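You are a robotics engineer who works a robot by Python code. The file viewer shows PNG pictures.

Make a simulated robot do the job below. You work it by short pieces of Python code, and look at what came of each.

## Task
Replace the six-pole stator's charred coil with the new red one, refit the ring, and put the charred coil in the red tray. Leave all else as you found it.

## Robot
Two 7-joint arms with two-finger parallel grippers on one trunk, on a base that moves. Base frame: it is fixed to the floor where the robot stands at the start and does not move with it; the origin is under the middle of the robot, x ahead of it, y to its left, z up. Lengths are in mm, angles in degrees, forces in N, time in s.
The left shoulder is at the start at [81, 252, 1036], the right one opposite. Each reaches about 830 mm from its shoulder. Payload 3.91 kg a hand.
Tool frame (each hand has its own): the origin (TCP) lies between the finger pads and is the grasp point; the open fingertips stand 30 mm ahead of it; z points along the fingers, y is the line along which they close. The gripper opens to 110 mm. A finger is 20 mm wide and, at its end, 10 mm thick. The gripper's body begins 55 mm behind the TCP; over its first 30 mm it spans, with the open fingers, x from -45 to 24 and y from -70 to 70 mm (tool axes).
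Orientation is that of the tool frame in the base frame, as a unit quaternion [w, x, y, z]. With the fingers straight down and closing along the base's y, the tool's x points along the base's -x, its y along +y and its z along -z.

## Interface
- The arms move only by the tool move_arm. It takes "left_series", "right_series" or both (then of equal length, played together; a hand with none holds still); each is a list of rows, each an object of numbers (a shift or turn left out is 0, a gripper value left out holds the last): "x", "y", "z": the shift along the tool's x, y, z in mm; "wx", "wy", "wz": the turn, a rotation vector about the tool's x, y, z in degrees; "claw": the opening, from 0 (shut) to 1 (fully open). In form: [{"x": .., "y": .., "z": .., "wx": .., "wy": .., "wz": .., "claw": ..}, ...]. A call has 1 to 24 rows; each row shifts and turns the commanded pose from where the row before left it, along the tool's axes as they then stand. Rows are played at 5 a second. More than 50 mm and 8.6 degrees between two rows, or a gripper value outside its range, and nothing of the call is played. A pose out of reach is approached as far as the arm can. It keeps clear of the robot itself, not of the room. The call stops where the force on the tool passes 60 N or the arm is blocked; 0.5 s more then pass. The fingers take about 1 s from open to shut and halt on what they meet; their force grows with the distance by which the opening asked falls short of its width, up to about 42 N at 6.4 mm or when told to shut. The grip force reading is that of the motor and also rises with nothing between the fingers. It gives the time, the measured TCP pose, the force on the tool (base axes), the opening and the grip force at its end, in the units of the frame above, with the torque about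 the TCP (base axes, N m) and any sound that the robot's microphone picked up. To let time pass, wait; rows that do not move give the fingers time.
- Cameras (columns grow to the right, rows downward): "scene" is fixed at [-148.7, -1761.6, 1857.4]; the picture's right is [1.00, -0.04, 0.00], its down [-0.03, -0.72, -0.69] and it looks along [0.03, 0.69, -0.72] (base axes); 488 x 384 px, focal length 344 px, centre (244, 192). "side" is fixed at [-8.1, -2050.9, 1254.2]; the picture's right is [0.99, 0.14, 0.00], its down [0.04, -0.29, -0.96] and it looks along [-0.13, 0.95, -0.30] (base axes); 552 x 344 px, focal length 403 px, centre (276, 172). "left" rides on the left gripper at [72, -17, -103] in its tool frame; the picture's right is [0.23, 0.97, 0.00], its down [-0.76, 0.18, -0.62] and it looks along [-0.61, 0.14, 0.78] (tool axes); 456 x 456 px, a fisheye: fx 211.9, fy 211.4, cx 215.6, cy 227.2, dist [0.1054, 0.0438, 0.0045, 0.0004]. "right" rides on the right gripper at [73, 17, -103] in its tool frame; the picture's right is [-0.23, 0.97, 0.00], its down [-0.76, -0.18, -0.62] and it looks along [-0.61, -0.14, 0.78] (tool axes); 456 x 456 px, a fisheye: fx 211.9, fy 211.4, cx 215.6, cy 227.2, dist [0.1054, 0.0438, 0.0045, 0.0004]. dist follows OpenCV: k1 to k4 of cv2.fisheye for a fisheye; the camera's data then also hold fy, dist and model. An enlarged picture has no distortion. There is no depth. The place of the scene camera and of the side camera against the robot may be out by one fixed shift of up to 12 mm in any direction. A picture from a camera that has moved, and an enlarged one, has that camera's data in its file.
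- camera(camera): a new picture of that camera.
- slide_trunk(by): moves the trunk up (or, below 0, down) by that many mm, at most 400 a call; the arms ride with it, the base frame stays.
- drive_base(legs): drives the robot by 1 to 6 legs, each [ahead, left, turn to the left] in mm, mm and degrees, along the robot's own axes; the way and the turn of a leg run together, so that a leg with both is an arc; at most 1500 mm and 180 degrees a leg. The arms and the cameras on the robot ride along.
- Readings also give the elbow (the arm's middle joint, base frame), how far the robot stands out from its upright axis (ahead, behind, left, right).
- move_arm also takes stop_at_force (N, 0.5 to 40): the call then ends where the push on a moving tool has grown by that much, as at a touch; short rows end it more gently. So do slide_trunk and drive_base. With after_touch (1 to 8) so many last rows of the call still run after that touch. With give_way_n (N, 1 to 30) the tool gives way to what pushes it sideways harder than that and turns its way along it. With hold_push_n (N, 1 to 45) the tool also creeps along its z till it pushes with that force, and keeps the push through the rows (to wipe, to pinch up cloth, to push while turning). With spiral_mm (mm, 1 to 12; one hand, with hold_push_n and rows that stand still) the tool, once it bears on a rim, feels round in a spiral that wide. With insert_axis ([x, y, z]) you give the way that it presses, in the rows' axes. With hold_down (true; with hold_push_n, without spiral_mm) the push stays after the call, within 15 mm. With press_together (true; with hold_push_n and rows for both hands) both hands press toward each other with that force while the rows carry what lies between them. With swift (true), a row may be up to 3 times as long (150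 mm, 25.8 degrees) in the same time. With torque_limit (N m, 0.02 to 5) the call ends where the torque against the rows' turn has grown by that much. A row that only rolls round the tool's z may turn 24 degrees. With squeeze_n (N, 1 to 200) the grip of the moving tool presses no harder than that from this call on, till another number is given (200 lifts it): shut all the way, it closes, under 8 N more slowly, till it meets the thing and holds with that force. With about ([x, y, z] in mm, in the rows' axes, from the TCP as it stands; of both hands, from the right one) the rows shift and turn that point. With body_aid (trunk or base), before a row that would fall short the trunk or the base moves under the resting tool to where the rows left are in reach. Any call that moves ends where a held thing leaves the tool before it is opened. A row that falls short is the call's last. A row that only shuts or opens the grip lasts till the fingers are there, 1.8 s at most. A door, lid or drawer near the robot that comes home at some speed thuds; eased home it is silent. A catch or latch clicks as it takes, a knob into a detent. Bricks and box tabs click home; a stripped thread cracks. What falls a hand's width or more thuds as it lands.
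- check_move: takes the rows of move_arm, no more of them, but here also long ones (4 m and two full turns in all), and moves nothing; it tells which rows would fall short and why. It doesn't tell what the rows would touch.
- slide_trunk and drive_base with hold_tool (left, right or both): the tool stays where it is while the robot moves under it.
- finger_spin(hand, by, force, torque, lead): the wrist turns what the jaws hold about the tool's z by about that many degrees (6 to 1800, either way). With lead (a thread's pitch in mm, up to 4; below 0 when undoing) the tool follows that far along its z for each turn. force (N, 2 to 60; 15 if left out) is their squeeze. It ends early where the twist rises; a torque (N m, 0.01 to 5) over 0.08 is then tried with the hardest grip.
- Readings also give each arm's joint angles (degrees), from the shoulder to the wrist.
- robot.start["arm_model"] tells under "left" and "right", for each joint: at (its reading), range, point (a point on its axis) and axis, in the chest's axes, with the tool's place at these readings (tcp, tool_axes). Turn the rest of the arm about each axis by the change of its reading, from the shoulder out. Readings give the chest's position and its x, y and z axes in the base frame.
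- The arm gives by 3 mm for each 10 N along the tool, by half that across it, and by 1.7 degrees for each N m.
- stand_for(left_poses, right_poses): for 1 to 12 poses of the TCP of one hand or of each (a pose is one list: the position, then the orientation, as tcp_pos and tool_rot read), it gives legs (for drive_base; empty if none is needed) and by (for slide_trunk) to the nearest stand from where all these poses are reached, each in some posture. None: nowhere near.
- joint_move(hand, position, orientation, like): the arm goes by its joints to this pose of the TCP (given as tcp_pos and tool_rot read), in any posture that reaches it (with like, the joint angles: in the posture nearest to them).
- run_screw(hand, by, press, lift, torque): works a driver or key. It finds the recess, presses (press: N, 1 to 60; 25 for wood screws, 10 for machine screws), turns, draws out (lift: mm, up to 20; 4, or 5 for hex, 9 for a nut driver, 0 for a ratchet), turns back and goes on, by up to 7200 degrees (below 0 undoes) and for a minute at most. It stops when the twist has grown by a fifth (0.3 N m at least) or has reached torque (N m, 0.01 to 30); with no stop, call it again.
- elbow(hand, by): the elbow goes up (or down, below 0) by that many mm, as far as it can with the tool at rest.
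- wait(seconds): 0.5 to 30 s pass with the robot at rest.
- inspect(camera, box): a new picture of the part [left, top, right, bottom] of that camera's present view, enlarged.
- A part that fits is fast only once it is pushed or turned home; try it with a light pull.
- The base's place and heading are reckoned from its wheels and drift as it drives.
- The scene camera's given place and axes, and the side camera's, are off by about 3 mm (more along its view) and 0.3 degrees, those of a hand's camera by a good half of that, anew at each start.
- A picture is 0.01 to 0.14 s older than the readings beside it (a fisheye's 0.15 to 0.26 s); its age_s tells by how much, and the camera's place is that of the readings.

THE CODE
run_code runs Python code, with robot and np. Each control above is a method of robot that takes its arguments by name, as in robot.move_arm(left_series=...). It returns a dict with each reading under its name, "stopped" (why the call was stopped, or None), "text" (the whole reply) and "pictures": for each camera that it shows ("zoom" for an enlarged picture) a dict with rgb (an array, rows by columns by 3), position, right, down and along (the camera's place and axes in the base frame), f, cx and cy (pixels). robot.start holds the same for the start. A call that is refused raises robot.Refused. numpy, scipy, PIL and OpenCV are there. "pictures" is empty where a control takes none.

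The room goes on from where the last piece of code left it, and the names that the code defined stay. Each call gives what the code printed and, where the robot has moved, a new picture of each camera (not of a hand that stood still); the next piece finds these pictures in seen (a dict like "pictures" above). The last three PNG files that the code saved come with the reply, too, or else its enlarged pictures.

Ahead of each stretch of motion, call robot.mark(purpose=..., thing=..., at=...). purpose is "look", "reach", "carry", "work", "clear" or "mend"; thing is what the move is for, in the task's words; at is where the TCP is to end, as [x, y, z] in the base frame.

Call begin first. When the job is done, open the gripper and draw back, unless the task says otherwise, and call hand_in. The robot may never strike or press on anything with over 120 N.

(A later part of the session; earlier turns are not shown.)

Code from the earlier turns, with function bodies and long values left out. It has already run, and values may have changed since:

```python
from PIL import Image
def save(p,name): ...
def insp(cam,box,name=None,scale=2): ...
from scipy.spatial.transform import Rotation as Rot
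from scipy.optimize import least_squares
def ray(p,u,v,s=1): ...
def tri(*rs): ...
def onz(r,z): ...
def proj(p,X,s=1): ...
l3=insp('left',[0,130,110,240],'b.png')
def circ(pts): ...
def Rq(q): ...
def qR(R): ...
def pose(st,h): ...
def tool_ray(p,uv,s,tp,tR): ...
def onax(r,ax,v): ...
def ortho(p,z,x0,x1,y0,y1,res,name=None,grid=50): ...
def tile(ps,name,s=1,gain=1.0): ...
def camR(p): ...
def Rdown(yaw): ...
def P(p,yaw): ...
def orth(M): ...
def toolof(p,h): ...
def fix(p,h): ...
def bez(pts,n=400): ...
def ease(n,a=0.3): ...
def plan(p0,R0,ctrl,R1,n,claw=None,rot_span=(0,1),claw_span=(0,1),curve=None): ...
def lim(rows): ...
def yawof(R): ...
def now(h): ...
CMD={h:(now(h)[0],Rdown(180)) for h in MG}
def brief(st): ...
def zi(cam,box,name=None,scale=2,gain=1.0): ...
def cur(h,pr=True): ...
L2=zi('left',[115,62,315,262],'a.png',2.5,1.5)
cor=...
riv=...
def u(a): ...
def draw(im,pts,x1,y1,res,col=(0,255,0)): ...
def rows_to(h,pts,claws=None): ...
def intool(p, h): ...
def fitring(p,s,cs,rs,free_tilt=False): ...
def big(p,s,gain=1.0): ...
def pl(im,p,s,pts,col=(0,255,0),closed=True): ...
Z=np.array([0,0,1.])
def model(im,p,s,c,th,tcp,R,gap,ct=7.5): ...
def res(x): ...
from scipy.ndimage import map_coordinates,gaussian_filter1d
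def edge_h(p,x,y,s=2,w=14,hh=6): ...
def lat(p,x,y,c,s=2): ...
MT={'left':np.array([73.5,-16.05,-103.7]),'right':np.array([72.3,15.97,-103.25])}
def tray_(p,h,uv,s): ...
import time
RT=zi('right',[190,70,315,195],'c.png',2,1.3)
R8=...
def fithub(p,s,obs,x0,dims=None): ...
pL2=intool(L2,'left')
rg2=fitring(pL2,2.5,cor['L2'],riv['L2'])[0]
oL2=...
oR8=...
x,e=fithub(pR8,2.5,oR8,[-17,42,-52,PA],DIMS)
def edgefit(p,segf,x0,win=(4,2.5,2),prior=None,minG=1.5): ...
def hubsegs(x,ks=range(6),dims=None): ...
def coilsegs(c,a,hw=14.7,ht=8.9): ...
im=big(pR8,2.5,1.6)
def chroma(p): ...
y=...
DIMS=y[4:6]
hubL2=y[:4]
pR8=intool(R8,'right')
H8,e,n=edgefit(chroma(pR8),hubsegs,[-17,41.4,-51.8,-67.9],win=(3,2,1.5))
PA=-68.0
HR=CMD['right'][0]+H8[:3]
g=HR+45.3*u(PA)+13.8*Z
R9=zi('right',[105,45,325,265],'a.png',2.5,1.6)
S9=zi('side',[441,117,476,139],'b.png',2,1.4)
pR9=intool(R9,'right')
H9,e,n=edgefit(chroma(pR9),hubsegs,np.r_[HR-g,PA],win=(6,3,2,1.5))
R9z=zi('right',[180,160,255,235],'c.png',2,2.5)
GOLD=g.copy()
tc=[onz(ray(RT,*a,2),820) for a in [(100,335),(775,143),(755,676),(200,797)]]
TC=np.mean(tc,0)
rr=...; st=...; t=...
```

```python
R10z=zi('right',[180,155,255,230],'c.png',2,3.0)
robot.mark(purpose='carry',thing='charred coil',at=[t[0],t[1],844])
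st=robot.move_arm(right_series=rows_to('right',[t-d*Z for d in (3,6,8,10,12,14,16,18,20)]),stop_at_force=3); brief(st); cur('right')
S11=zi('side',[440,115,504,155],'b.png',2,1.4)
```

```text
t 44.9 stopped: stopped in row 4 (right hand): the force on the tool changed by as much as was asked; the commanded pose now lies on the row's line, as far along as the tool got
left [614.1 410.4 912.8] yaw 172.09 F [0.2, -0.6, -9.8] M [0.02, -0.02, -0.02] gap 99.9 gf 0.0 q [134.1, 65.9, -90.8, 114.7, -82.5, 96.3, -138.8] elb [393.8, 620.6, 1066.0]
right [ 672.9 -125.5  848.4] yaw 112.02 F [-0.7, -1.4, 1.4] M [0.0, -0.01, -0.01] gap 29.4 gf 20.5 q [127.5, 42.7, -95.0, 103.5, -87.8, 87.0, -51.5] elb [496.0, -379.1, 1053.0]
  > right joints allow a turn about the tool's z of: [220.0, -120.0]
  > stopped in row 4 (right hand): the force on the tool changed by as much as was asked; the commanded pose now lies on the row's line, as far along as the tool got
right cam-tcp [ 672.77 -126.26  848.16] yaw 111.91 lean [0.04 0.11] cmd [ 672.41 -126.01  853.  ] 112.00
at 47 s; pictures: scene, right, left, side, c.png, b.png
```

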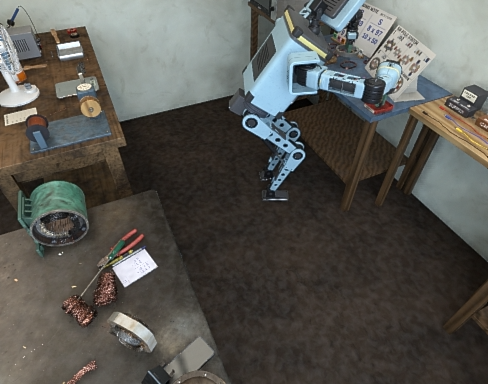

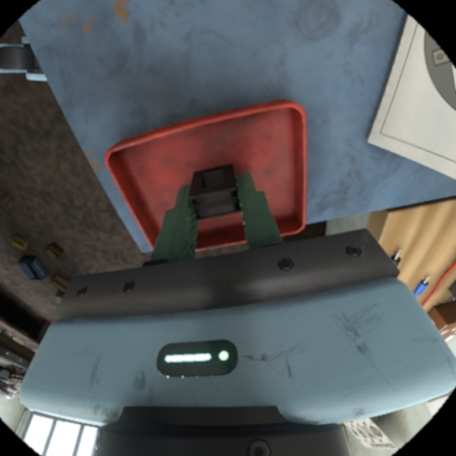

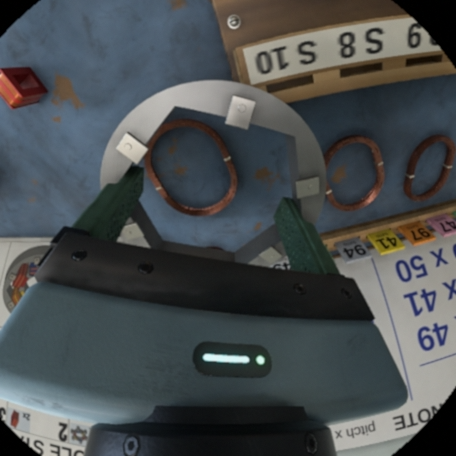

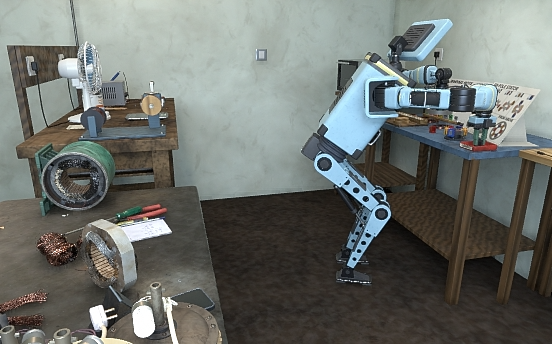

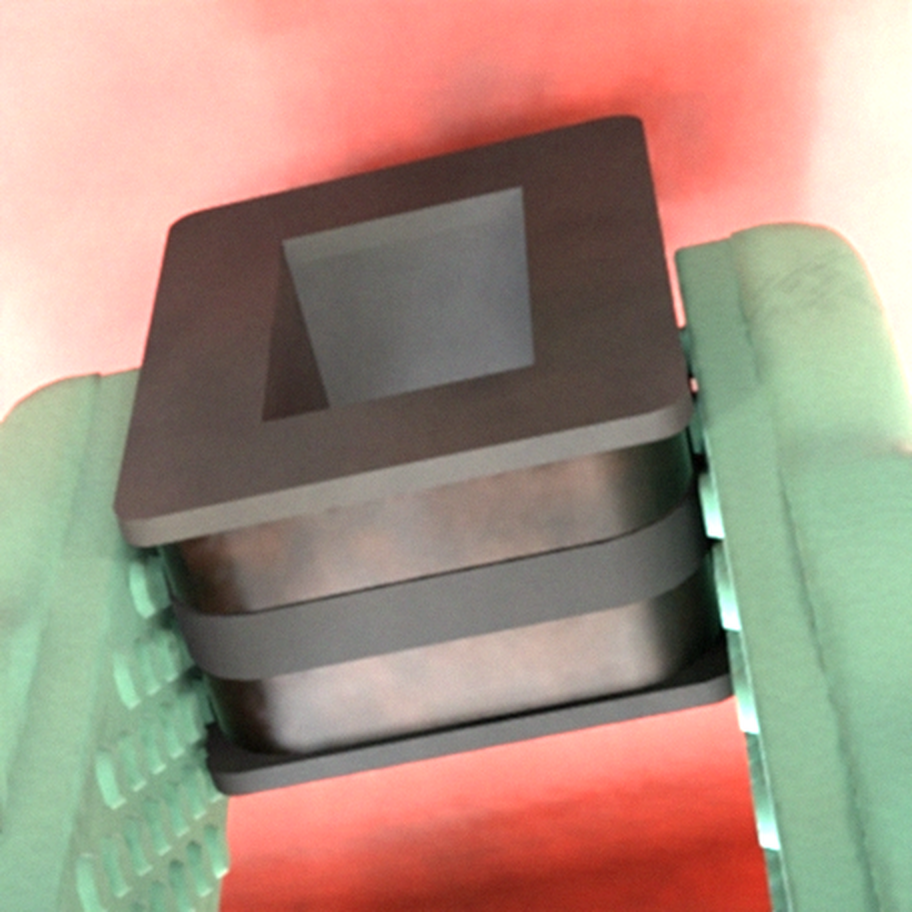

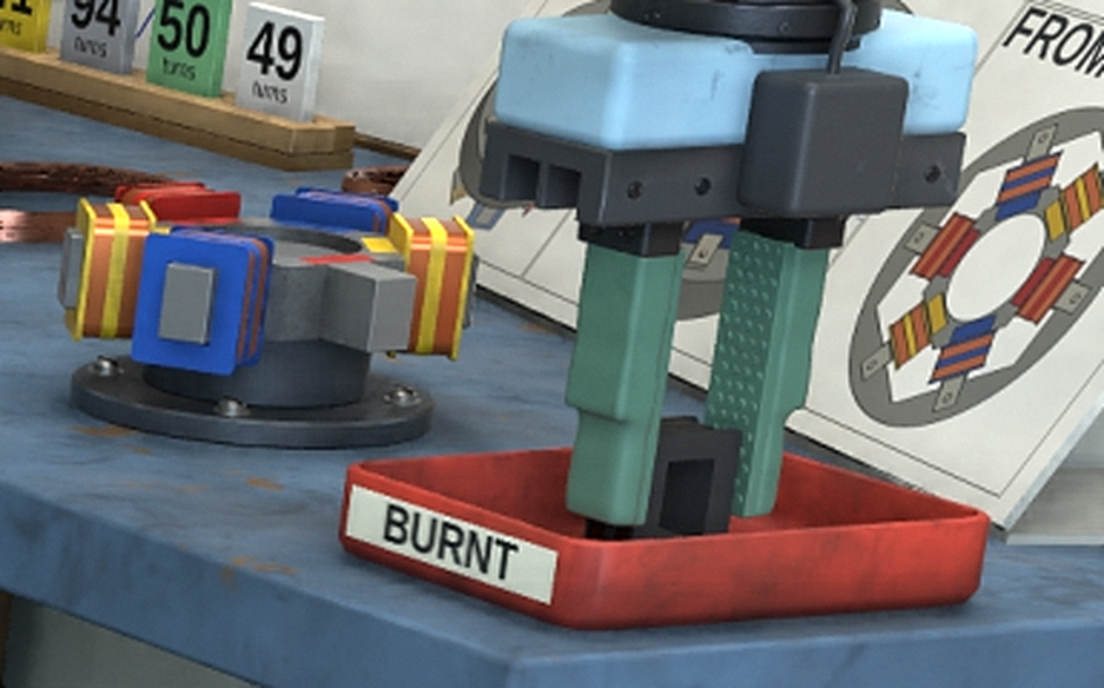

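```python
CMD['right']=(np.array([t[0],t[1],847.7]),CMD['right'][1]); p0=CMD['right'][0]
NC=np.array([544.5,222,834.5]); NA=121.8
hv=NC-1.6*u(NA)+45*Z
rr=plan(*CMD['right'],[p0+70*Z,p0+120*Z,hv+75*Z,hv],Rdown(NA),15,rot_span=(0.15,0.9)); print(lim(rr))
c=bez([p0,p0+70*Z,p0+120*Z,hv+75*Z,hv]); print(c[::40])
ck=robot.check_move(right_series=rr)['text']; print(ck)
if 'every row' in ck:
    robot.mark(purpose='clear',thing='charred coil',at=p0.tolist())
    st=robot.move_arm(right_series=[{'claw':42/110}]); brief(st)
    robot.mark(purpose='reach',thing='new red coil',at=(hv-38*Z).tolist())
    st=robot.move_arm(right_series=rr); brief(st)
    if not st['stopped']: CMD['right']=(hv,Rdown(NA))
    S12=zi('side',[420,110,504,162],'b.png',2,1.4); cur('right')
    R12=zi('right',[165,135,265,235],'a.png',2,1.6)
```

```text
(np.float64(42.08406061646143), np.float64(1.2444))
[[ 672.41 -126.01  847.7 ]
 [ 671.93 -124.72  874.39]
 [ 668.93 -116.52  897.7 ]
 [ 661.7   -96.8   916.72]
 [ 649.49  -63.49  930.7 ]
 [ 632.46  -17.03  938.95]
 [ 611.7    39.62  940.94]
 [ 589.21  100.97  936.2 ]
 [ 567.93  159.03  924.39]
 [ 551.71  203.26  905.28]]
every row is in reach
t 50.3 stopped: None
left [614.2 410.4 912.9] yaw 172.09 F [-0.8, 0.5, -10.7] M [-0.04, -0.03, 0.01] gap 99.9 gf 0.1 q [134.1, 65.9, -90.8, 114.7, -82.5, 96.3, -138.8] elb [393.8, 620.6, 1066.0]
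right [ 672.4 -125.7  847.9] yaw 112.17 F [0.2, -0.4, 0.2] M [0.01, -0.01, 0.0] gap 42.6 gf 0.0 q [127.5, 42.7, -95.0, 103.6, -87.8, 87.0, -51.5] elb [496.0, -379.1, 1053.0]
  > right joints allow a turn about the tool's z of: [220.0, -120.0]
t 54.2 stopped: None
left [614.4 409.2 914.3] yaw 172.09 F [-0.3, -1.2, -10.6] M [0.0, -0.01, 0.03] gap 99.9 gf 0.1 q [134.5, 65.9, -90.5, 114.7, -82.2, 96.7, -138.7] elb [393.4, 618.7, 1063.7]
right [544.7 219.7 879. ] yaw 121.59 F [-0.2, -0.2, -0.1] M [0.01, -0.02, -0.03] gap 42.6 gf 0.1 q [132.7, -9.7, -92.5, 87.5, -81.0, 86.2, -24.9] elb [548.4, -89.3, 1082.4]
  > right joints allow a turn about the tool's z of: [110.0, -140.0]
right cam-tcp [542.66 218.66 880.24] yaw 121.54 lean [-0.08  0.27] cmd [545.34 220.64 879.5 ] 121.80
at 57 s; pictures: scene, right, side, b.png, a.png
```

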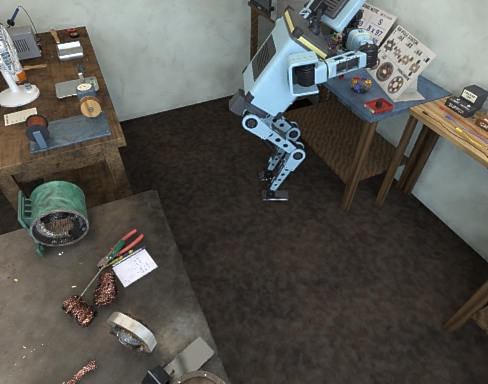

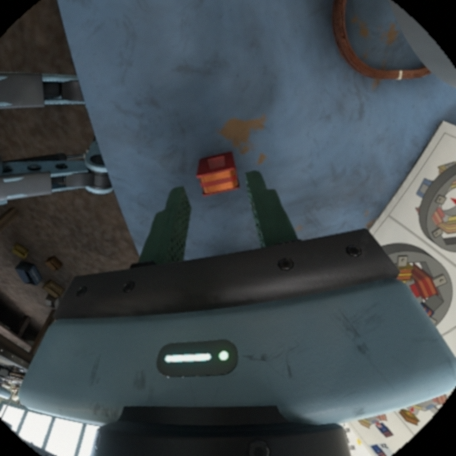

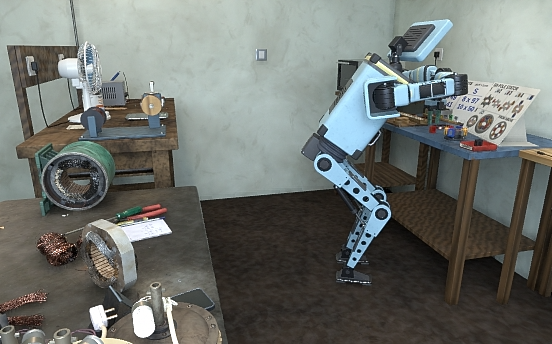

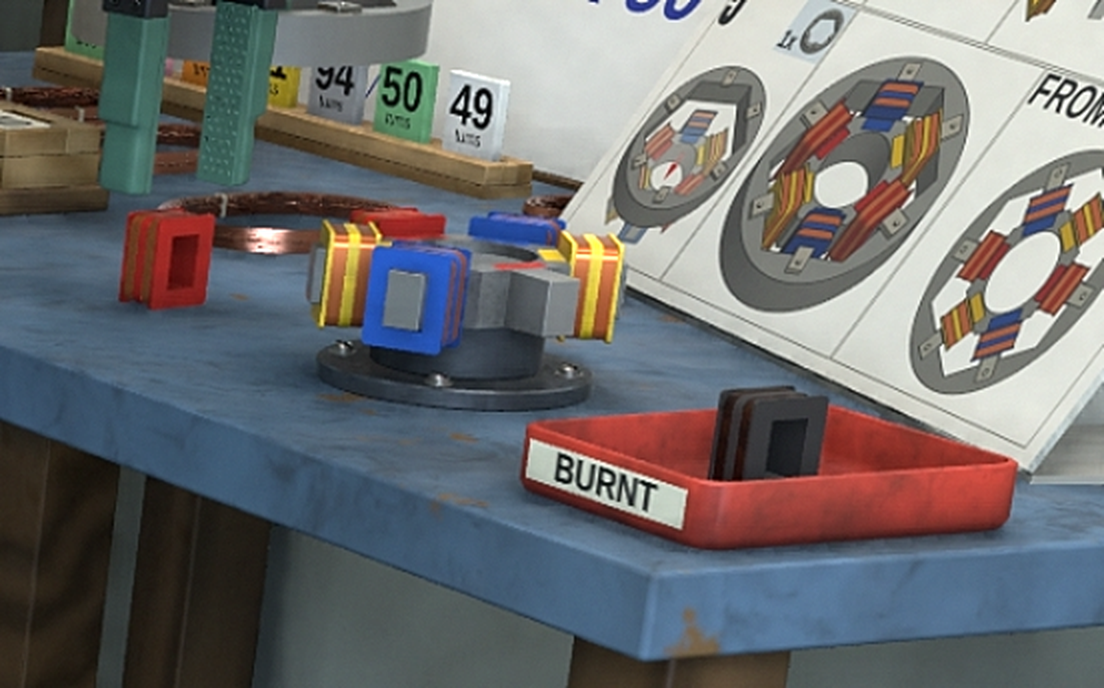

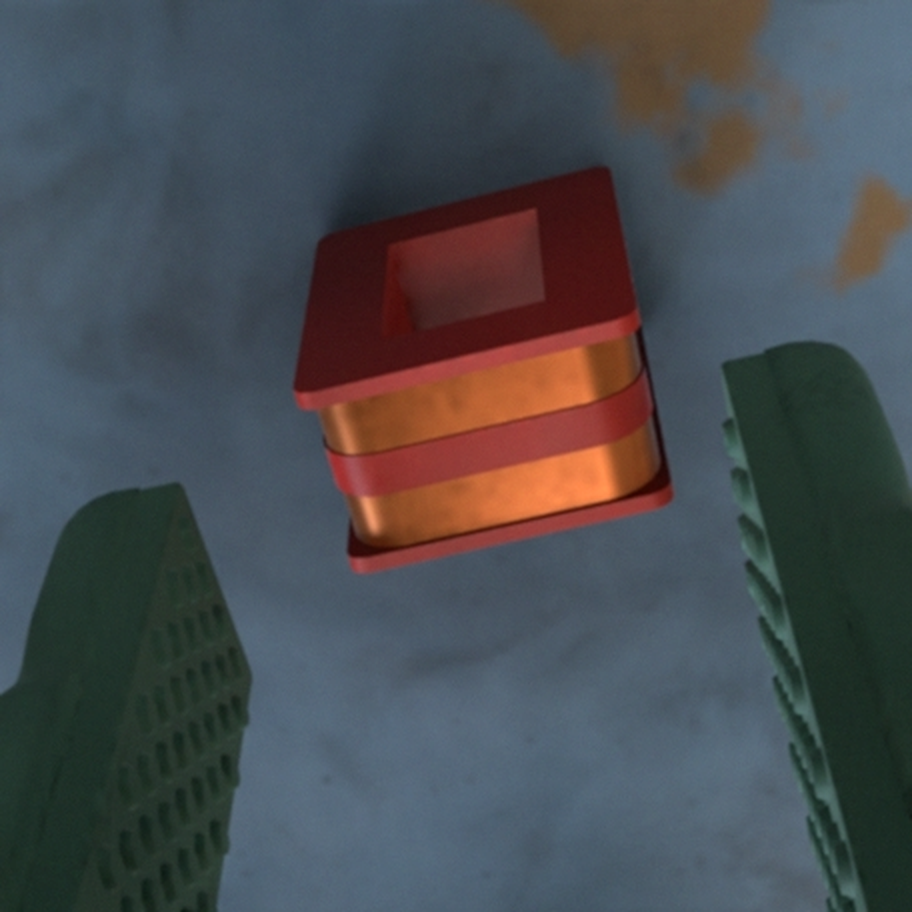

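```python
def toolcam(p,h):
    t,R=toolof(p,h); q=dict(p); q['position']=MT[h]
    for k in ('right','down','along'): q[k]=R.T@np.array(p[k])
    return q
def coilpts(x,dm):
    hw=14.7; hh,ht,a,b=dm; T=Rot.from_rotvec(np.radians(x[3:6])).as_matrix()
    L=np.array([[ht,-a,b],[ht,a,b],[ht,a,-b],[ht,-a,-b],[ht,-hw,hh],[ht,hw,hh],[ht,hw,-hh],[ht,-hw,-hh],[-ht,-hw,-hh],[-ht,hw,-hh]])
    return L@T.T+x[:3]
def csegs(x,dm):
    q=coilpts(x,dm); return [(q[i],q[j]) for i,j in ((0,1),(1,2),(2,3),(3,0),(4,5),(5,6),(6,7),(7,4),(8,9))]
def fitcoil(p,s,pts,dm=None,x0=(2,0,26,0,0,0),lv=0.3):
    f=lambda x:np.r_[(proj(p,coilpts(x,dm if dm is not None else x[6:]),s)-np.array(pts)).ravel(),x[3:5]/lv]
    r=least_squares(f,np.r_[x0,[] if dm is not None else [18.7,8.9,7.5,11.5]]); return r.x,np.abs(r.fun).max()
p10=toolcam(R10z,'right')
x,e=fitcoil(p10,2,[(282,240),(522,186),(534,365),(262,422),(170,219),(641,111),(692,404),(113,522),(216,797),(737,693)],lv=0.05); print(x,e)
x,e,n=edgefit(p10,lambda x:csegs(x,x[6:]),x,win=(2.5,1.5),prior=lambda x:x[3:5]/0.02,minG=0.5); print(x,e,n); OLD=x[:6]; DM=x[6:]
p12=toolcam(R12,'right')
x,e=fitcoil(p12,2,[(389,245),(537,208),(545,300),(383,338),(318,238),(610,164),(639,313),(294,392),(352,575),(674,501)],DM,(2,0,64,0,0,0),lv=0.05); print(x,e)
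x,e,n=edgefit(p12,lambda x:csegs(x,DM),x,win=(2.5,1.5),prior=lambda x:x[3:5]/0.05,minG=0.5); print(x,e,n); NEWH=x
print(edgefit(p12,lambda x:csegs(x,DM),x,win=(2.5,1.5),minG=0.5))
for uv in [(181,481),(254,682),(721,362)]: print(onax(ray(p12,*uv,2),2,30))
print(onax(ray(p10,675,249,2),2,30))
# hub flat in the reference grip
p9=intool(R9z,'right'); Rr=CMD['right'][1]
for uv in [(40,410),(773,254)]: print('hub corner in tool',onax(ray(toolcam(R9z,'right'),*uv,2),2,14.3))
```

```text
[ 4.5   0.1  24.61  0.04  0.05 -0.14 18.47  8.87  7.28 11.27] 6.137203271885937
[ 5.28  0.27 23.09  0.   -0.   -0.38 18.62  8.81  7.21 11.15] 0.10253124571969963 307
[ 2.08  1.68 59.07  0.05 -0.07 -0.96] 3.3983852753172528
[ 2.69  1.71 57.4   0.   -0.22 -1.1 ] 0.18678106421836382 178
(array([ 2.71,  1.71, 57.34,  0.08, -0.27, -1.07]), 0.10211474507984442, 178)
[ 10.1  -21.95  30.  ]
[ -9.77 -21.93  30.  ]
[10.37 21.83 30.  ]
[10.3  15.45 30.  ]
hub corner in tool [ 12.67 -19.66  14.3 ]
hub corner in tool [12.82 19.66 14.3 ]
at 57 s; pictures: none, as the robot has not moved
```

```python
k=15/14.7
def coilpts(x,dm):
    hw=15.0; hh,ht,a,b=dm; T=Rot.from_rotvec(np.radians(x[3:6])).as_matrix()
    L=np.array([[ht,-a,b],[ht,a,b],[ht,a,-b],[ht,-a,-b],[ht,-hw,hh],[ht,hw,hh],[ht,hw,-hh],[ht,-hw,-hh],[-ht,-hw,-hh],[-ht,hw,-hh]])
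    return L@T.T+x[:3]
DM=DM*k
for v in (OLD,NEWH): v[:3]=MT['right']+(v[:3]-MT['right'])*k
print(DM,OLD,NEWH)
p0,R0=CMD['right']
g2=p0+R0@(NEWH[:3]-[2.6,0,25.7]); R2=R0@Rot.from_rotvec([0,0,np.radians(-0.8)]).as_matrix()
rr=plan(p0,R0,[g2+22*Z,g2],R2,7,claw=36/110,rot_span=(0,0.5))
robot.mark(purpose='reach',thing='new red coil',at=g2.tolist())
st=robot.move_arm(right_series=rr,stop_at_force=8); brief(st)
if not st['stopped']:
    CMD['right']=(g2,R2); time.sleep(0.4)
    R13=zi('right',[180,155,255,230],'a.png',2,2.0); p13=toolcam(R13,'right')
    x,e,n=edgefit(p13,lambda x:csegs(x,DM),[2.6,0,25.7,0,0,-0.3],win=(14,8,4,2,1.5),prior=lambda x:x[3:5]/0.05,minG=0.5); print(x,e,n)
    im=big(p13,2,2.0)
    for a in csegs(x,DM): pl(im,p13,2,a,closed=False)
    Image.fromarray(im).save('a.png')
```

```text
[19.    8.99  7.36 11.38] [ 3.92 -0.04 25.67  0.   -0.   -0.38] [ 1.27  1.42 60.68  0.   -0.22 -1.1 ]
t 60.2 stopped: None
left [614.4 409.3 914.2] yaw 172.09 F [-0.5, -0.4, -9.9] M [-0.02, -0.03, 0.05] gap 99.9 gf 0.0 q [134.5, 65.9, -90.5, 114.7, -82.2, 96.7, -138.7] elb [393.4, 618.7, 1063.7]
right [546.5 219.2 844.6] yaw 122.36 F [0.6, -0.5, -0.7] M [0.02, -0.03, 0.0] gap 35.4 gf 0.0 q [129.6, -10.1, -95.7, 87.7, -84.3, 83.5, -25.3] elb [550.9, -87.2, 1066.4]
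  > right joints allow a turn about the tool's z of: [170.0, -140.0]
[ 2.8   0.29 25.65  0.29  0.06 -0.23] 0.1004175181205107 308
at 62 s; pictures: scene, right, side, a.png
```

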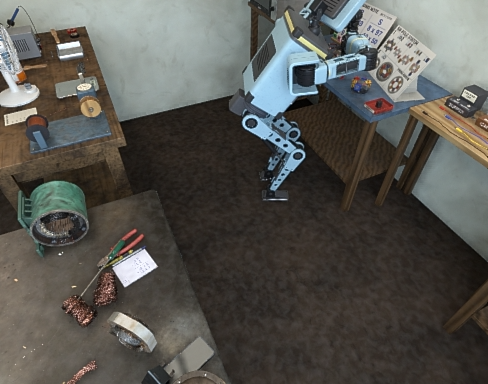

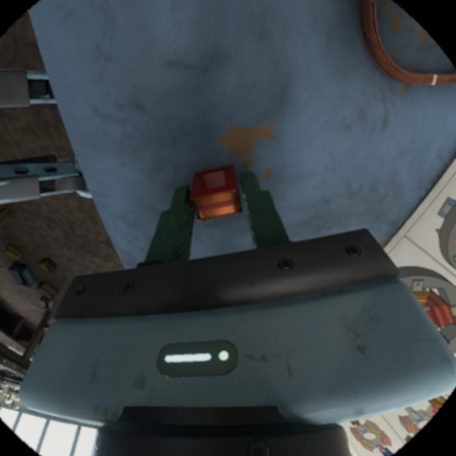

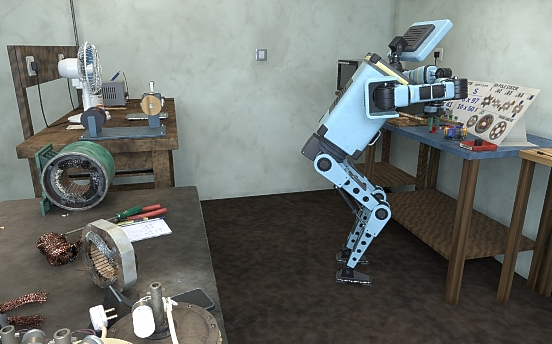

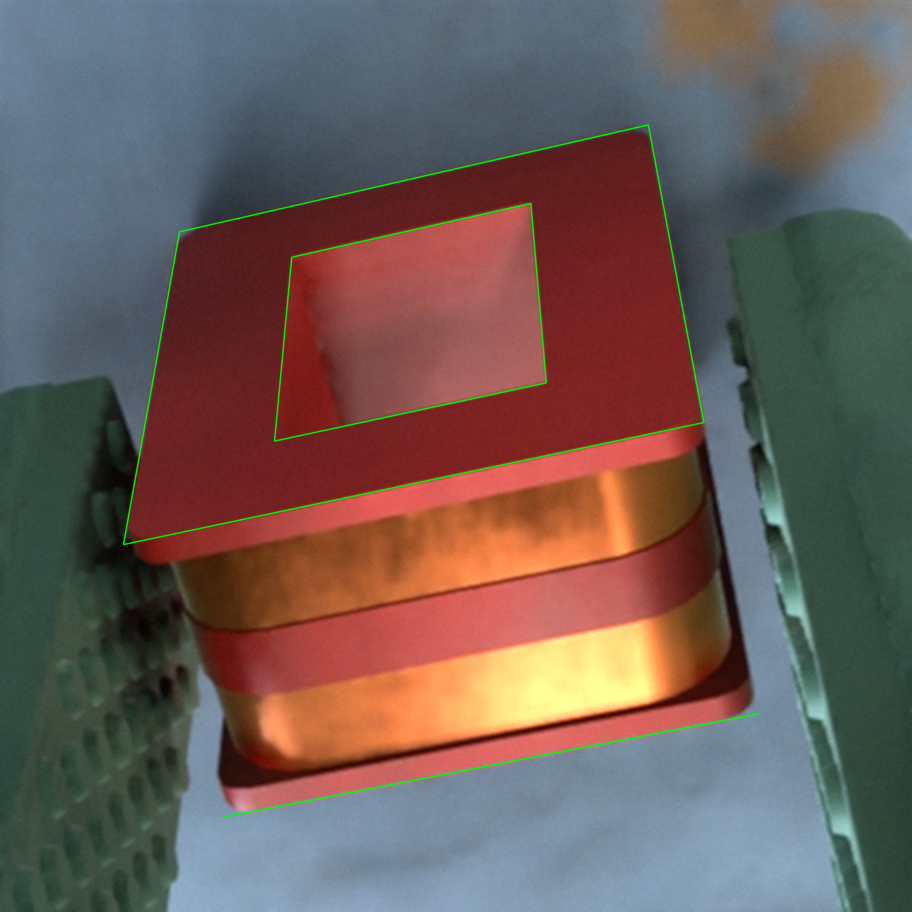

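```python
PA=-67.9
HR2=GOLD+H9[:3]; print(HR,HR2); HRm=(HR+HR2)/2
pre=HRm+73*u(PA)+14.8*Z
p0,R0=CMD['right']
ctrl=[p0+95*Z,(p0+pre)/2+[0,30,90],pre+10*u(PA)+135*Z,pre+38*u(PA)+22*Z,pre]
c=bez([p0]+ctrl)
for q in c[::20]: print(np.round(q,0),'r %.0f'%np.linalg.norm((q-HRm)[:2]),'ang %.0f'%np.degrees(np.arctan2(*(q-HRm)[1::-1])),'coil bottom %.0f'%(q[2]-45))
rr=plan(p0,R0,ctrl,Rdown(PA+180),15,rot_span=(0.1,0.7)); print(lim(rr)); print(robot.check_move(right_series=rr)['text'])
```

```text
[621.36  74.73 850.8 ] [620.41  75.95 850.47]
[547. 220. 845.] r 163 ang 117 coil bottom 800
[548. 218. 866.] r 160 ang 117 coil bottom 821
[552. 213. 884.] r 154 ang 117 coil bottom 839
[557. 204. 900.] r 143 ang 116 coil bottom 855
[564. 191. 912.] r 129 ang 116 coil bottom 867
[572. 177. 923.] r 113 ang 116 coil bottom 878
[580. 160. 932.] r 93 ang 116 coil bottom 887
[590. 141. 939.] r 73 ang 116 coil bottom 894
[599. 121. 943.] r 51 ang 116 coil bottom 898
[608. 101. 946.] r 29 ang 116 coil bottom 901
[617.  81. 947.] r 7 ang 122 coil bottom 902
[626.  62. 945.] r 14 ang -70 coil bottom 900
[633.  45. 941.] r 33 ang -68 coil bottom 896
[640.  29. 935.] r 50 ang -68 coil bottom 890
[645.  16. 927.] r 64 ang -68 coil bottom 882
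[649.   6. 917.] r 75 ang -68 coil bottom 872
[652.  -0. 906.] r 82 ang -68 coil bottom 861
[653.  -4. 894.] r 85 ang -68 coil bottom 849
[653.  -3. 883.] r 85 ang -68 coil bottom 838
[651.   1. 872.] r 80 ang -68 coil bottom 827
(np.float64(33.886303346484986), np.float64(1.6667))
every row is in reach
at 64 s; pictures: scene, side
```

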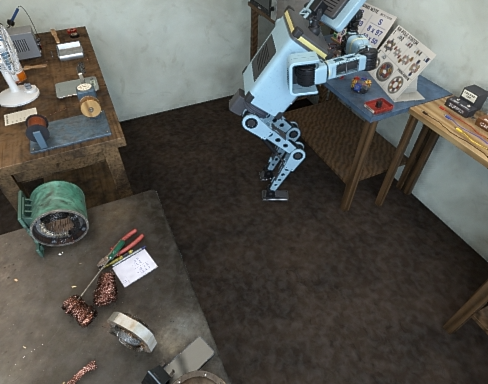

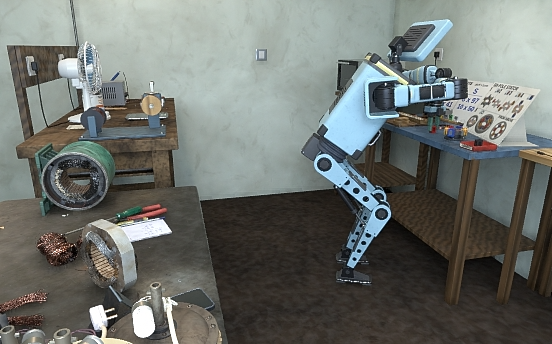

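```python
ctrl=[p0+85*Z,(p0+pre)/2+[0,30,70],pre+10*u(PA)+112*Z,pre+38*u(PA)+20*Z,pre]
rr=plan(p0,R0,ctrl,Rdown(PA+180),14,rot_span=(0.1,0.7))
robot.mark(purpose='reach',thing='new red coil',at=p0.tolist())
st=robot.move_arm(right_series=[{'claw':0}],squeeze_n=20); brief(st)
def measure(name='a.png',hub0=None):
    global NEW
    W=zi('right',[105,20,325,240]); Zm=zi('right',[180,145,265,230])
    pw=intool(W,'right'); pz=toolcam(Zm,'right')
    H,e,n=edgefit(chroma(pw),hubsegs,np.r_[HRm-CMD['right'][0],PA] if hub0 is None else hub0,win=(8,4,2,1.5)); print('hub',H,round(e,2),n,'radial %.2f tang %.2f'%(-H[:3]@u(H[3]),-H[:3]@u(H[3]+90)))
    return W,Zm,pw,pz,H
if 27<st['right_finger_gap']<31:
    robot.mark(purpose='carry',thing='new red coil',at=pre.tolist())
    st=robot.move_arm(right_series=rr); brief(st)
    if not st['stopped']: CMD['right']=(pre,Rdown(PA+180))
    time.sleep(0.5)
    S14=zi('side',[446,117,481,139],'b.png',2,1.4)
    W,Zm,pw,pz,H=measure()
    NEW,e,n=edgefit(pz,lambda x:[csegs(x,DM)[i] for i in (1,2,3,5,6,7,8)],[2.8,0,25.65,0,0,-0.3],win=(6,4,2,1.5),prior=lambda x:x[3:5]/0.5,minG=0.5); print(NEW,e,n)
    im=big(pz,2,1.8)
    for a in csegs(NEW,DM): pl(im,pz,2,a,closed=False)
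    Image.fromarray(im).save('a.png')
    im=big(pw,2,1.5)
    for a in hubsegs(H): pl(im,pw,2,a,closed=False)
    Image.fromarray(im).save('c.png')
```

```text
t 66.5 stopped: None
left [614.3 409.2 914.2] yaw 172.09 F [-0.2, 0.4, -11.0] M [-0.01, -0.03, 0.01] gap 99.9 gf 0.0 q [134.5, 65.9, -90.5, 114.7, -82.2, 96.7, -138.7] elb [393.4, 618.7, 1063.7]
right [546.6 219.6 844.5] yaw 122.51 F [-0.3, -0.3, 0.6] M [0.03, 0.04, -0.01] gap 29.5 gf 20.7 q [129.6, -10.2, -95.7, 87.4, -84.2, 83.6, -25.6] elb [552.3, -88.6, 1066.2]
  > right joints allow a turn about the tool's z of: [170.0, -140.0]
t 70.0 stopped: None
left [614.4 409.3 914.2] yaw 172.09 F [-1.1, 0.2, -9.5] M [0.01, 0.0, 0.01] gap 99.9 gf 0.0 q [134.1, 65.9, -90.8, 114.7, -82.5, 96.3, -138.7] elb [393.2, 620.8, 1069.2]
right [648.    8.4 863.9] yaw 112.43 F [0.2, -0.1, 0.3] M [0.01, -0.01, -0.03] gap 29.5 gf 20.7 q [128.8, 24.1, -93.7, 100.6, -85.5, 87.5, -36.1] elb [546.9, -284.2, 1067.6]
  > right joints allow a turn about the tool's z of: [210.0, -130.0]
hub [-27.    68.16 -13.11 -67.98] 0.1 152 radial 73.31 tang -0.53
[ 2.81 -0.07 25.32  0.33 -0.06 -0.21] 0.10931714525101954 203
at 73 s; pictures: scene, right, side, b.png, a.png, c.png
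```

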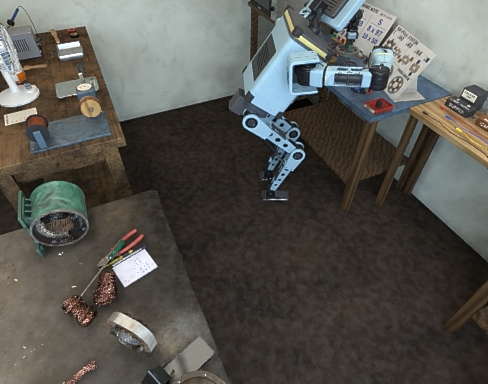

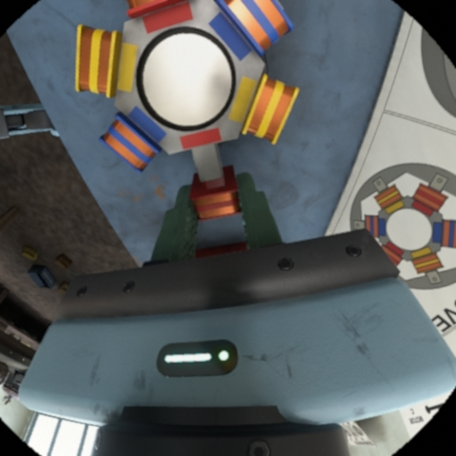

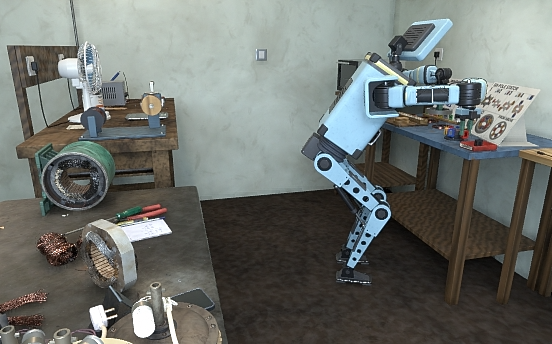

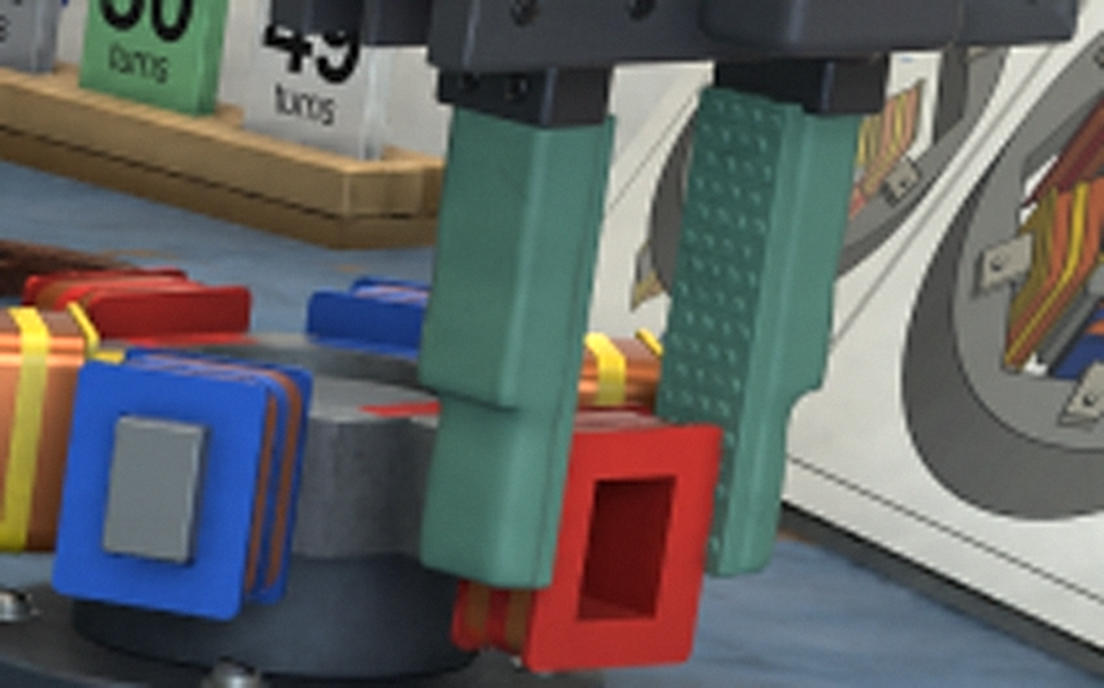

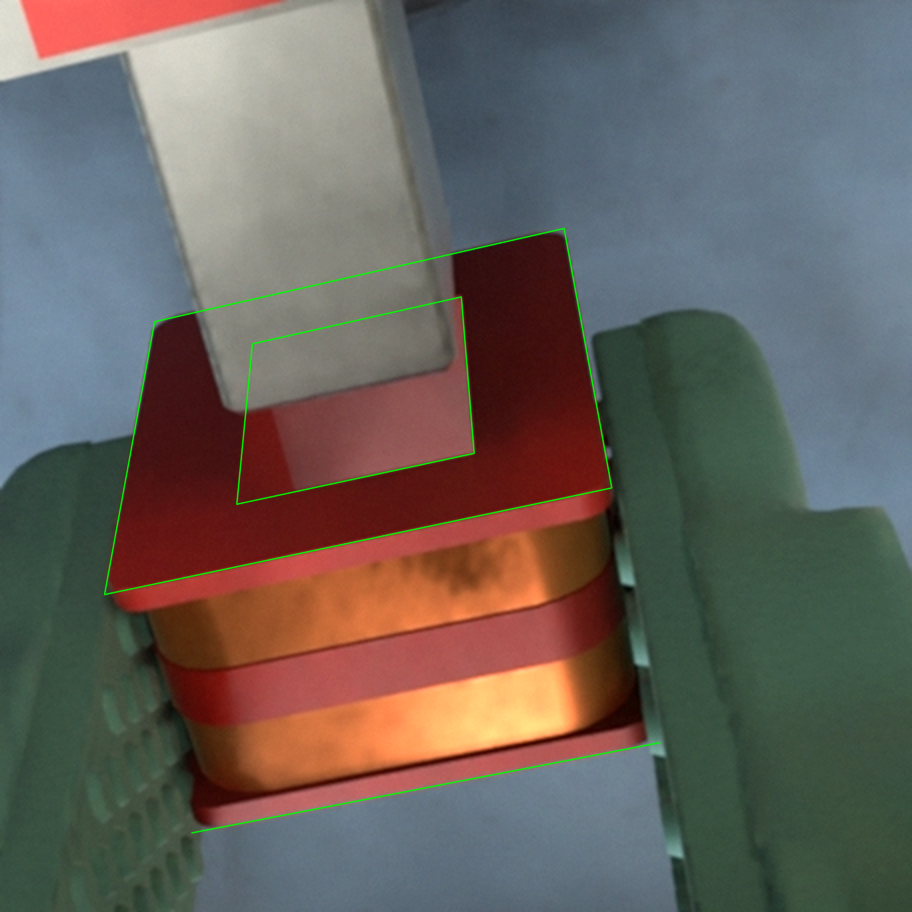

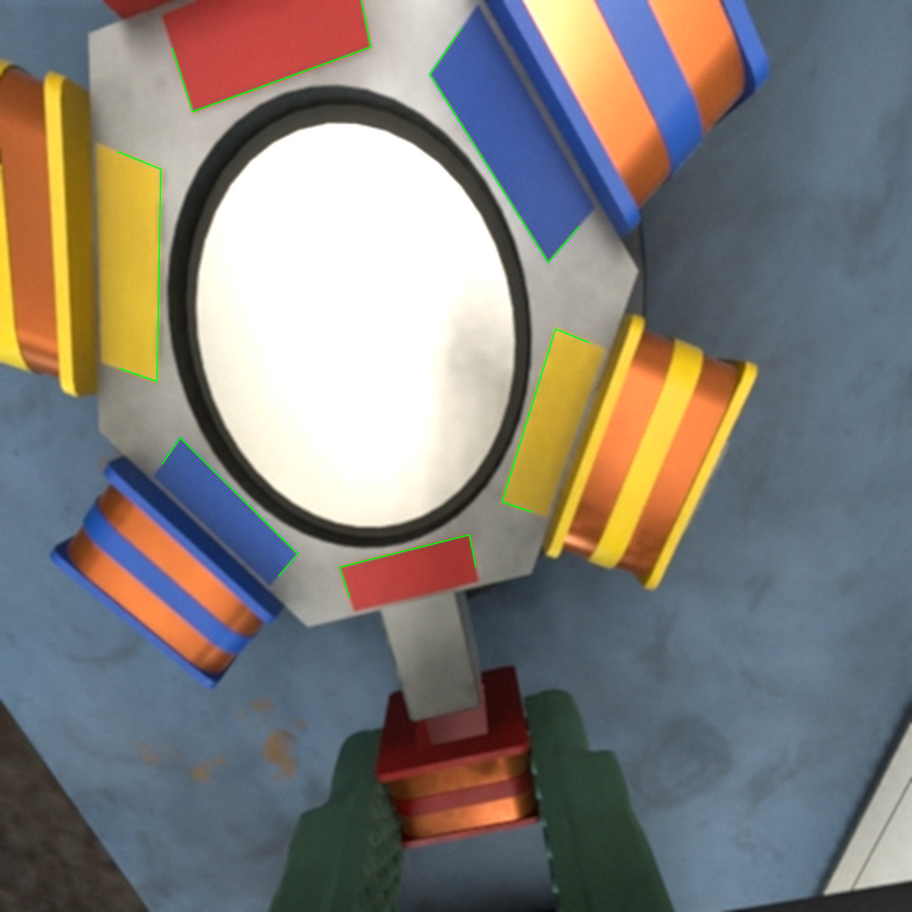

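```python
for uv in [(122,55),(222,400),(385,0),(455,360),(330,394)]: print(onax(ray(pz,*uv,2),2,13.6))
print('pole bottom right',[onax(ray(pz,*uv,2),2,35.0) for uv in [(404,0),(450,215)]])
print('hole',coilpts(NEW,DM)[:4])
def hubsegs6(x):
    T=Rot.from_rotvec(np.radians([x[4],x[5],0])).as_matrix()
    return [(x[:3]+T@a,x[:3]+T@b) for a,b in hubsegs(np.r_[0,0,0,x[3]])]
for p,h in ((pR8,H8),(pR9,H9),(pw,H)):
    x=edgefit(chroma(p),hubsegs6,np.r_[h,0,0],win=(2,1.5)); print(x)
# side camera: pole end face (S10) against the coil's hole (S14)
print([onax(ray(S14,*uv,2),1,75+(79.5*u(PA)+tt*u(PA+90))[1]) for uv,tt in [((595,480),-7.36),((677,477),7.36),((657,617),7.36),((576,621),-7.36)]])
print([onax(ray(S9,*uv,2),1,75+(55.8*u(PA)+tt*u(PA+90))[1]) for uv,tt in [((653,442),-7),((728,439),7),((712,573),7),((637,577),-7)]])
```

```text
[39.02 -6.11 13.6 ]
[18.72 -6.32 13.6 ]
[38.62  8.07 13.6 ]
[18.1  7.5 13.6]
[17.66 -0.06 13.6 ]
pole bottom right [array([32.19,  7.81, 35.  ]), array([18.23,  7.76, 35.  ])]
hole [[11.76 -7.52 36.67]
 [11.81  7.19 36.76]
 [11.84  7.32 13.99]
 [11.78 -7.39 13.91]]
(array([-17.02,  41.47, -51.26, -67.94,  -0.19,   0.48]), 0.01857732108764054, 111)
(array([-17.91,  43.22, -14.17, -67.78,  -0.09,   0.25]), 0.015564616104568163, 125)
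(array([-27.  ,  68.19, -13.11, -67.95,  -0.34,   0.05]), 0.09282550018365024, 152)
[array([640.04,  -1.43, 856.51]), array([653.91,   4.11, 856.26]), array([653.9 ,   4.11, 833.89]), array([640.17,  -1.43, 834.02])]
[array([631.49,  20.67, 857.89]), array([644.32,  25.93, 857.68]), array([644.74,  25.93, 836.07]), array([631.89,  20.67, 836.16])]
at 73 s; pictures: none, as the robot has not moved
```

```python
p0,R0=CMD['right']
q=p0+R0@np.array([4.2,0.7,-1.4])
robot.mark(purpose='work',thing='new red coil',at=(HRm+45.8*u(PA)+15*Z).tolist())
st=robot.move_arm(right_series=rows_to('right',[p0+R0@np.array([2,0.5,-1.0]),q]),stop_at_force=5); brief(st)
if not st['stopped']: CMD['right']=(q,R0)
time.sleep(0.4)
W,Zm,pw,pz,H=measure(); tile([Zm],'a.png',2,1.8)
```

```text
t 75.6 stopped: None
left [614.5 409.2 914.3] yaw 172.09 F [-0.1, 0.5, -10.5] M [-0.01, -0.01, -0.01] gap 99.9 gf 0.1 q [134.2, 65.9, -90.7, 114.7, -82.4, 96.4, -138.7] elb [392.4, 620.4, 1065.9]
right [646.9  12.1 865.9] yaw 112.43 F [0.1, 0.7, -0.5] M [-0.04, -0.02, -0.02] gap 29.5 gf 20.7 q [129.9, 23.3, -94.6, 100.3, -84.6, 86.9, -35.8] elb [542.1, -281.8, 1070.9]
  > right joints allow a turn about the tool's z of: [210.0, -130.0]
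hub [-26.35  63.51 -14.4  -67.98] 0.1 145 radial 68.76 tang 0.62
at 78 s; pictures: scene, right, side, a.png
```

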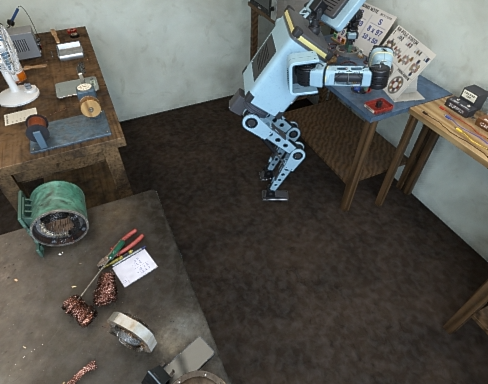

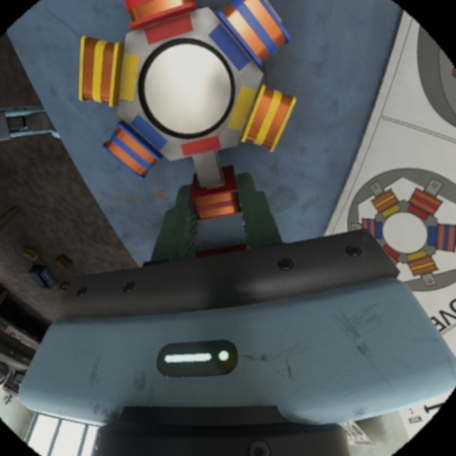

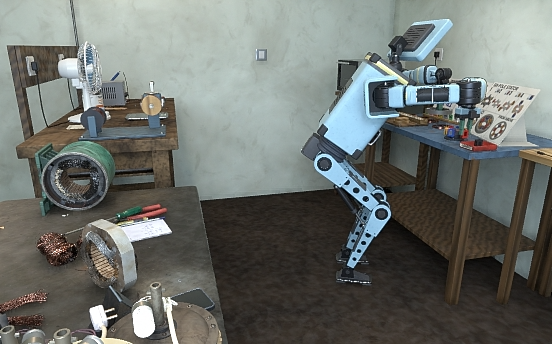

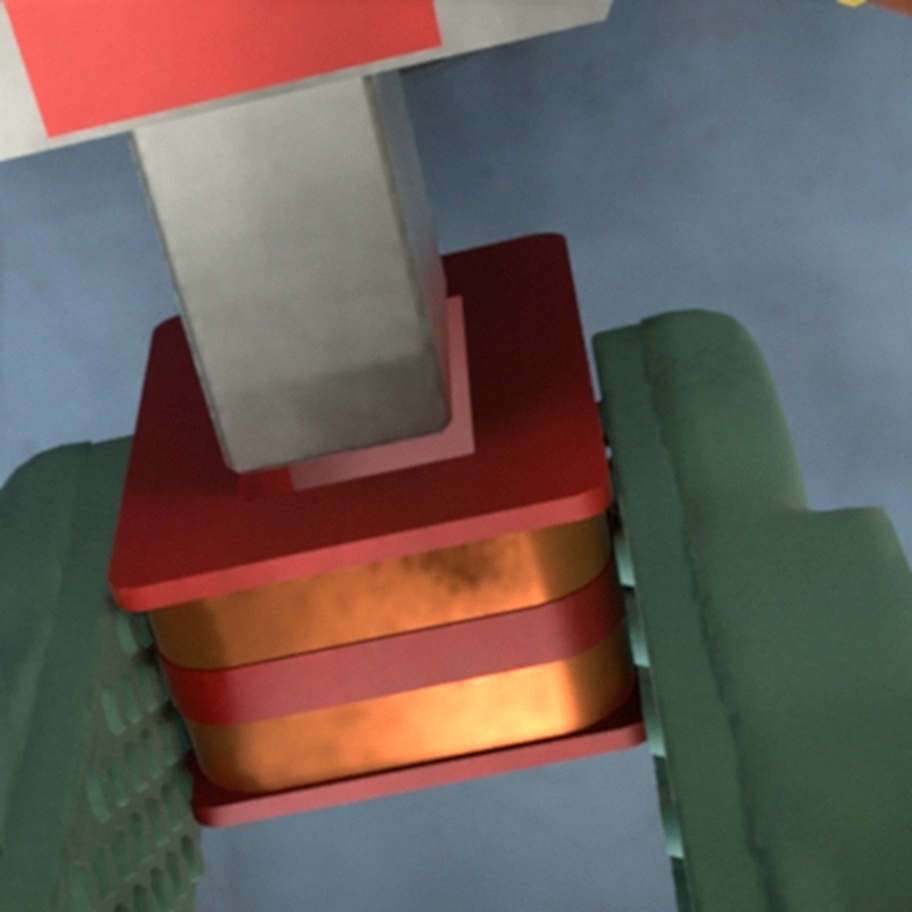

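```python
for uv in [(131,135),(226,460),(450,415)]: print(onax(ray(pz,*uv,2),2,14.9))
p0,R0=CMD['right']
ds=[0.3,0.9,2,3.5,6,10,14,18,21,22.5,23.5,24.5]
pts=[p0+R0@np.array([d,-0.38,-0.1]) for d in ds]
robot.mark(purpose='work',thing='new red coil',at=pts[-2].tolist())
st=robot.move_arm(right_series=rows_to('right',pts),stop_at_force=7); brief(st)
if not st['stopped']: CMD['right']=(pts[-1],R0)
time.sleep(0.4)
tcp=cur('right')[0]
W,Zm,pw,pz,H=measure(hub0=np.r_[HRm-(tcp+np.array(st['right_tcp_pos']))/2,PA]); tile([Zm],'a.png',2,1.8)
S15=zi('side',[441,117,476,139],'b.png',2,1.4)
```

```text
[34.43 -7.16 14.9 ]
[14.27 -7.4  14.9 ]
[14.13  6.39 14.9 ]
t 81.8 stopped: None
left [614.6 409.  914.2] yaw 172.09 F [0.2, -0.7, -10.7] M [-0.01, 0.03, -0.06] gap 99.9 gf 0.1 q [134.2, 65.9, -90.7, 114.7, -82.4, 96.4, -138.7] elb [392.4, 620.4, 1065.9]
right [638.7  34.9 865.1] yaw 112.33 F [1.0, -1.8, -1.9] M [-0.07, -0.06, -0.04] gap 29.5 gf 20.0 q [129.9, 20.2, -94.2, 100.1, -84.6, 87.0, -32.8] elb [552.1, -264.5, 1071.3]
  > right joints allow a turn about the tool's z of: [230.0, -140.0]
right cam-tcp [638.96  33.43 866.66] yaw 112.22 lean [-0.08  0.02] cmd [637.85  34.41 866.93] 112.10
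hub [-17.11  42.32 -14.75 -67.81] 0.1 119 radial 45.64 tang -0.15
at 86 s; pictures: scene, right, side, a.png, b.png
```

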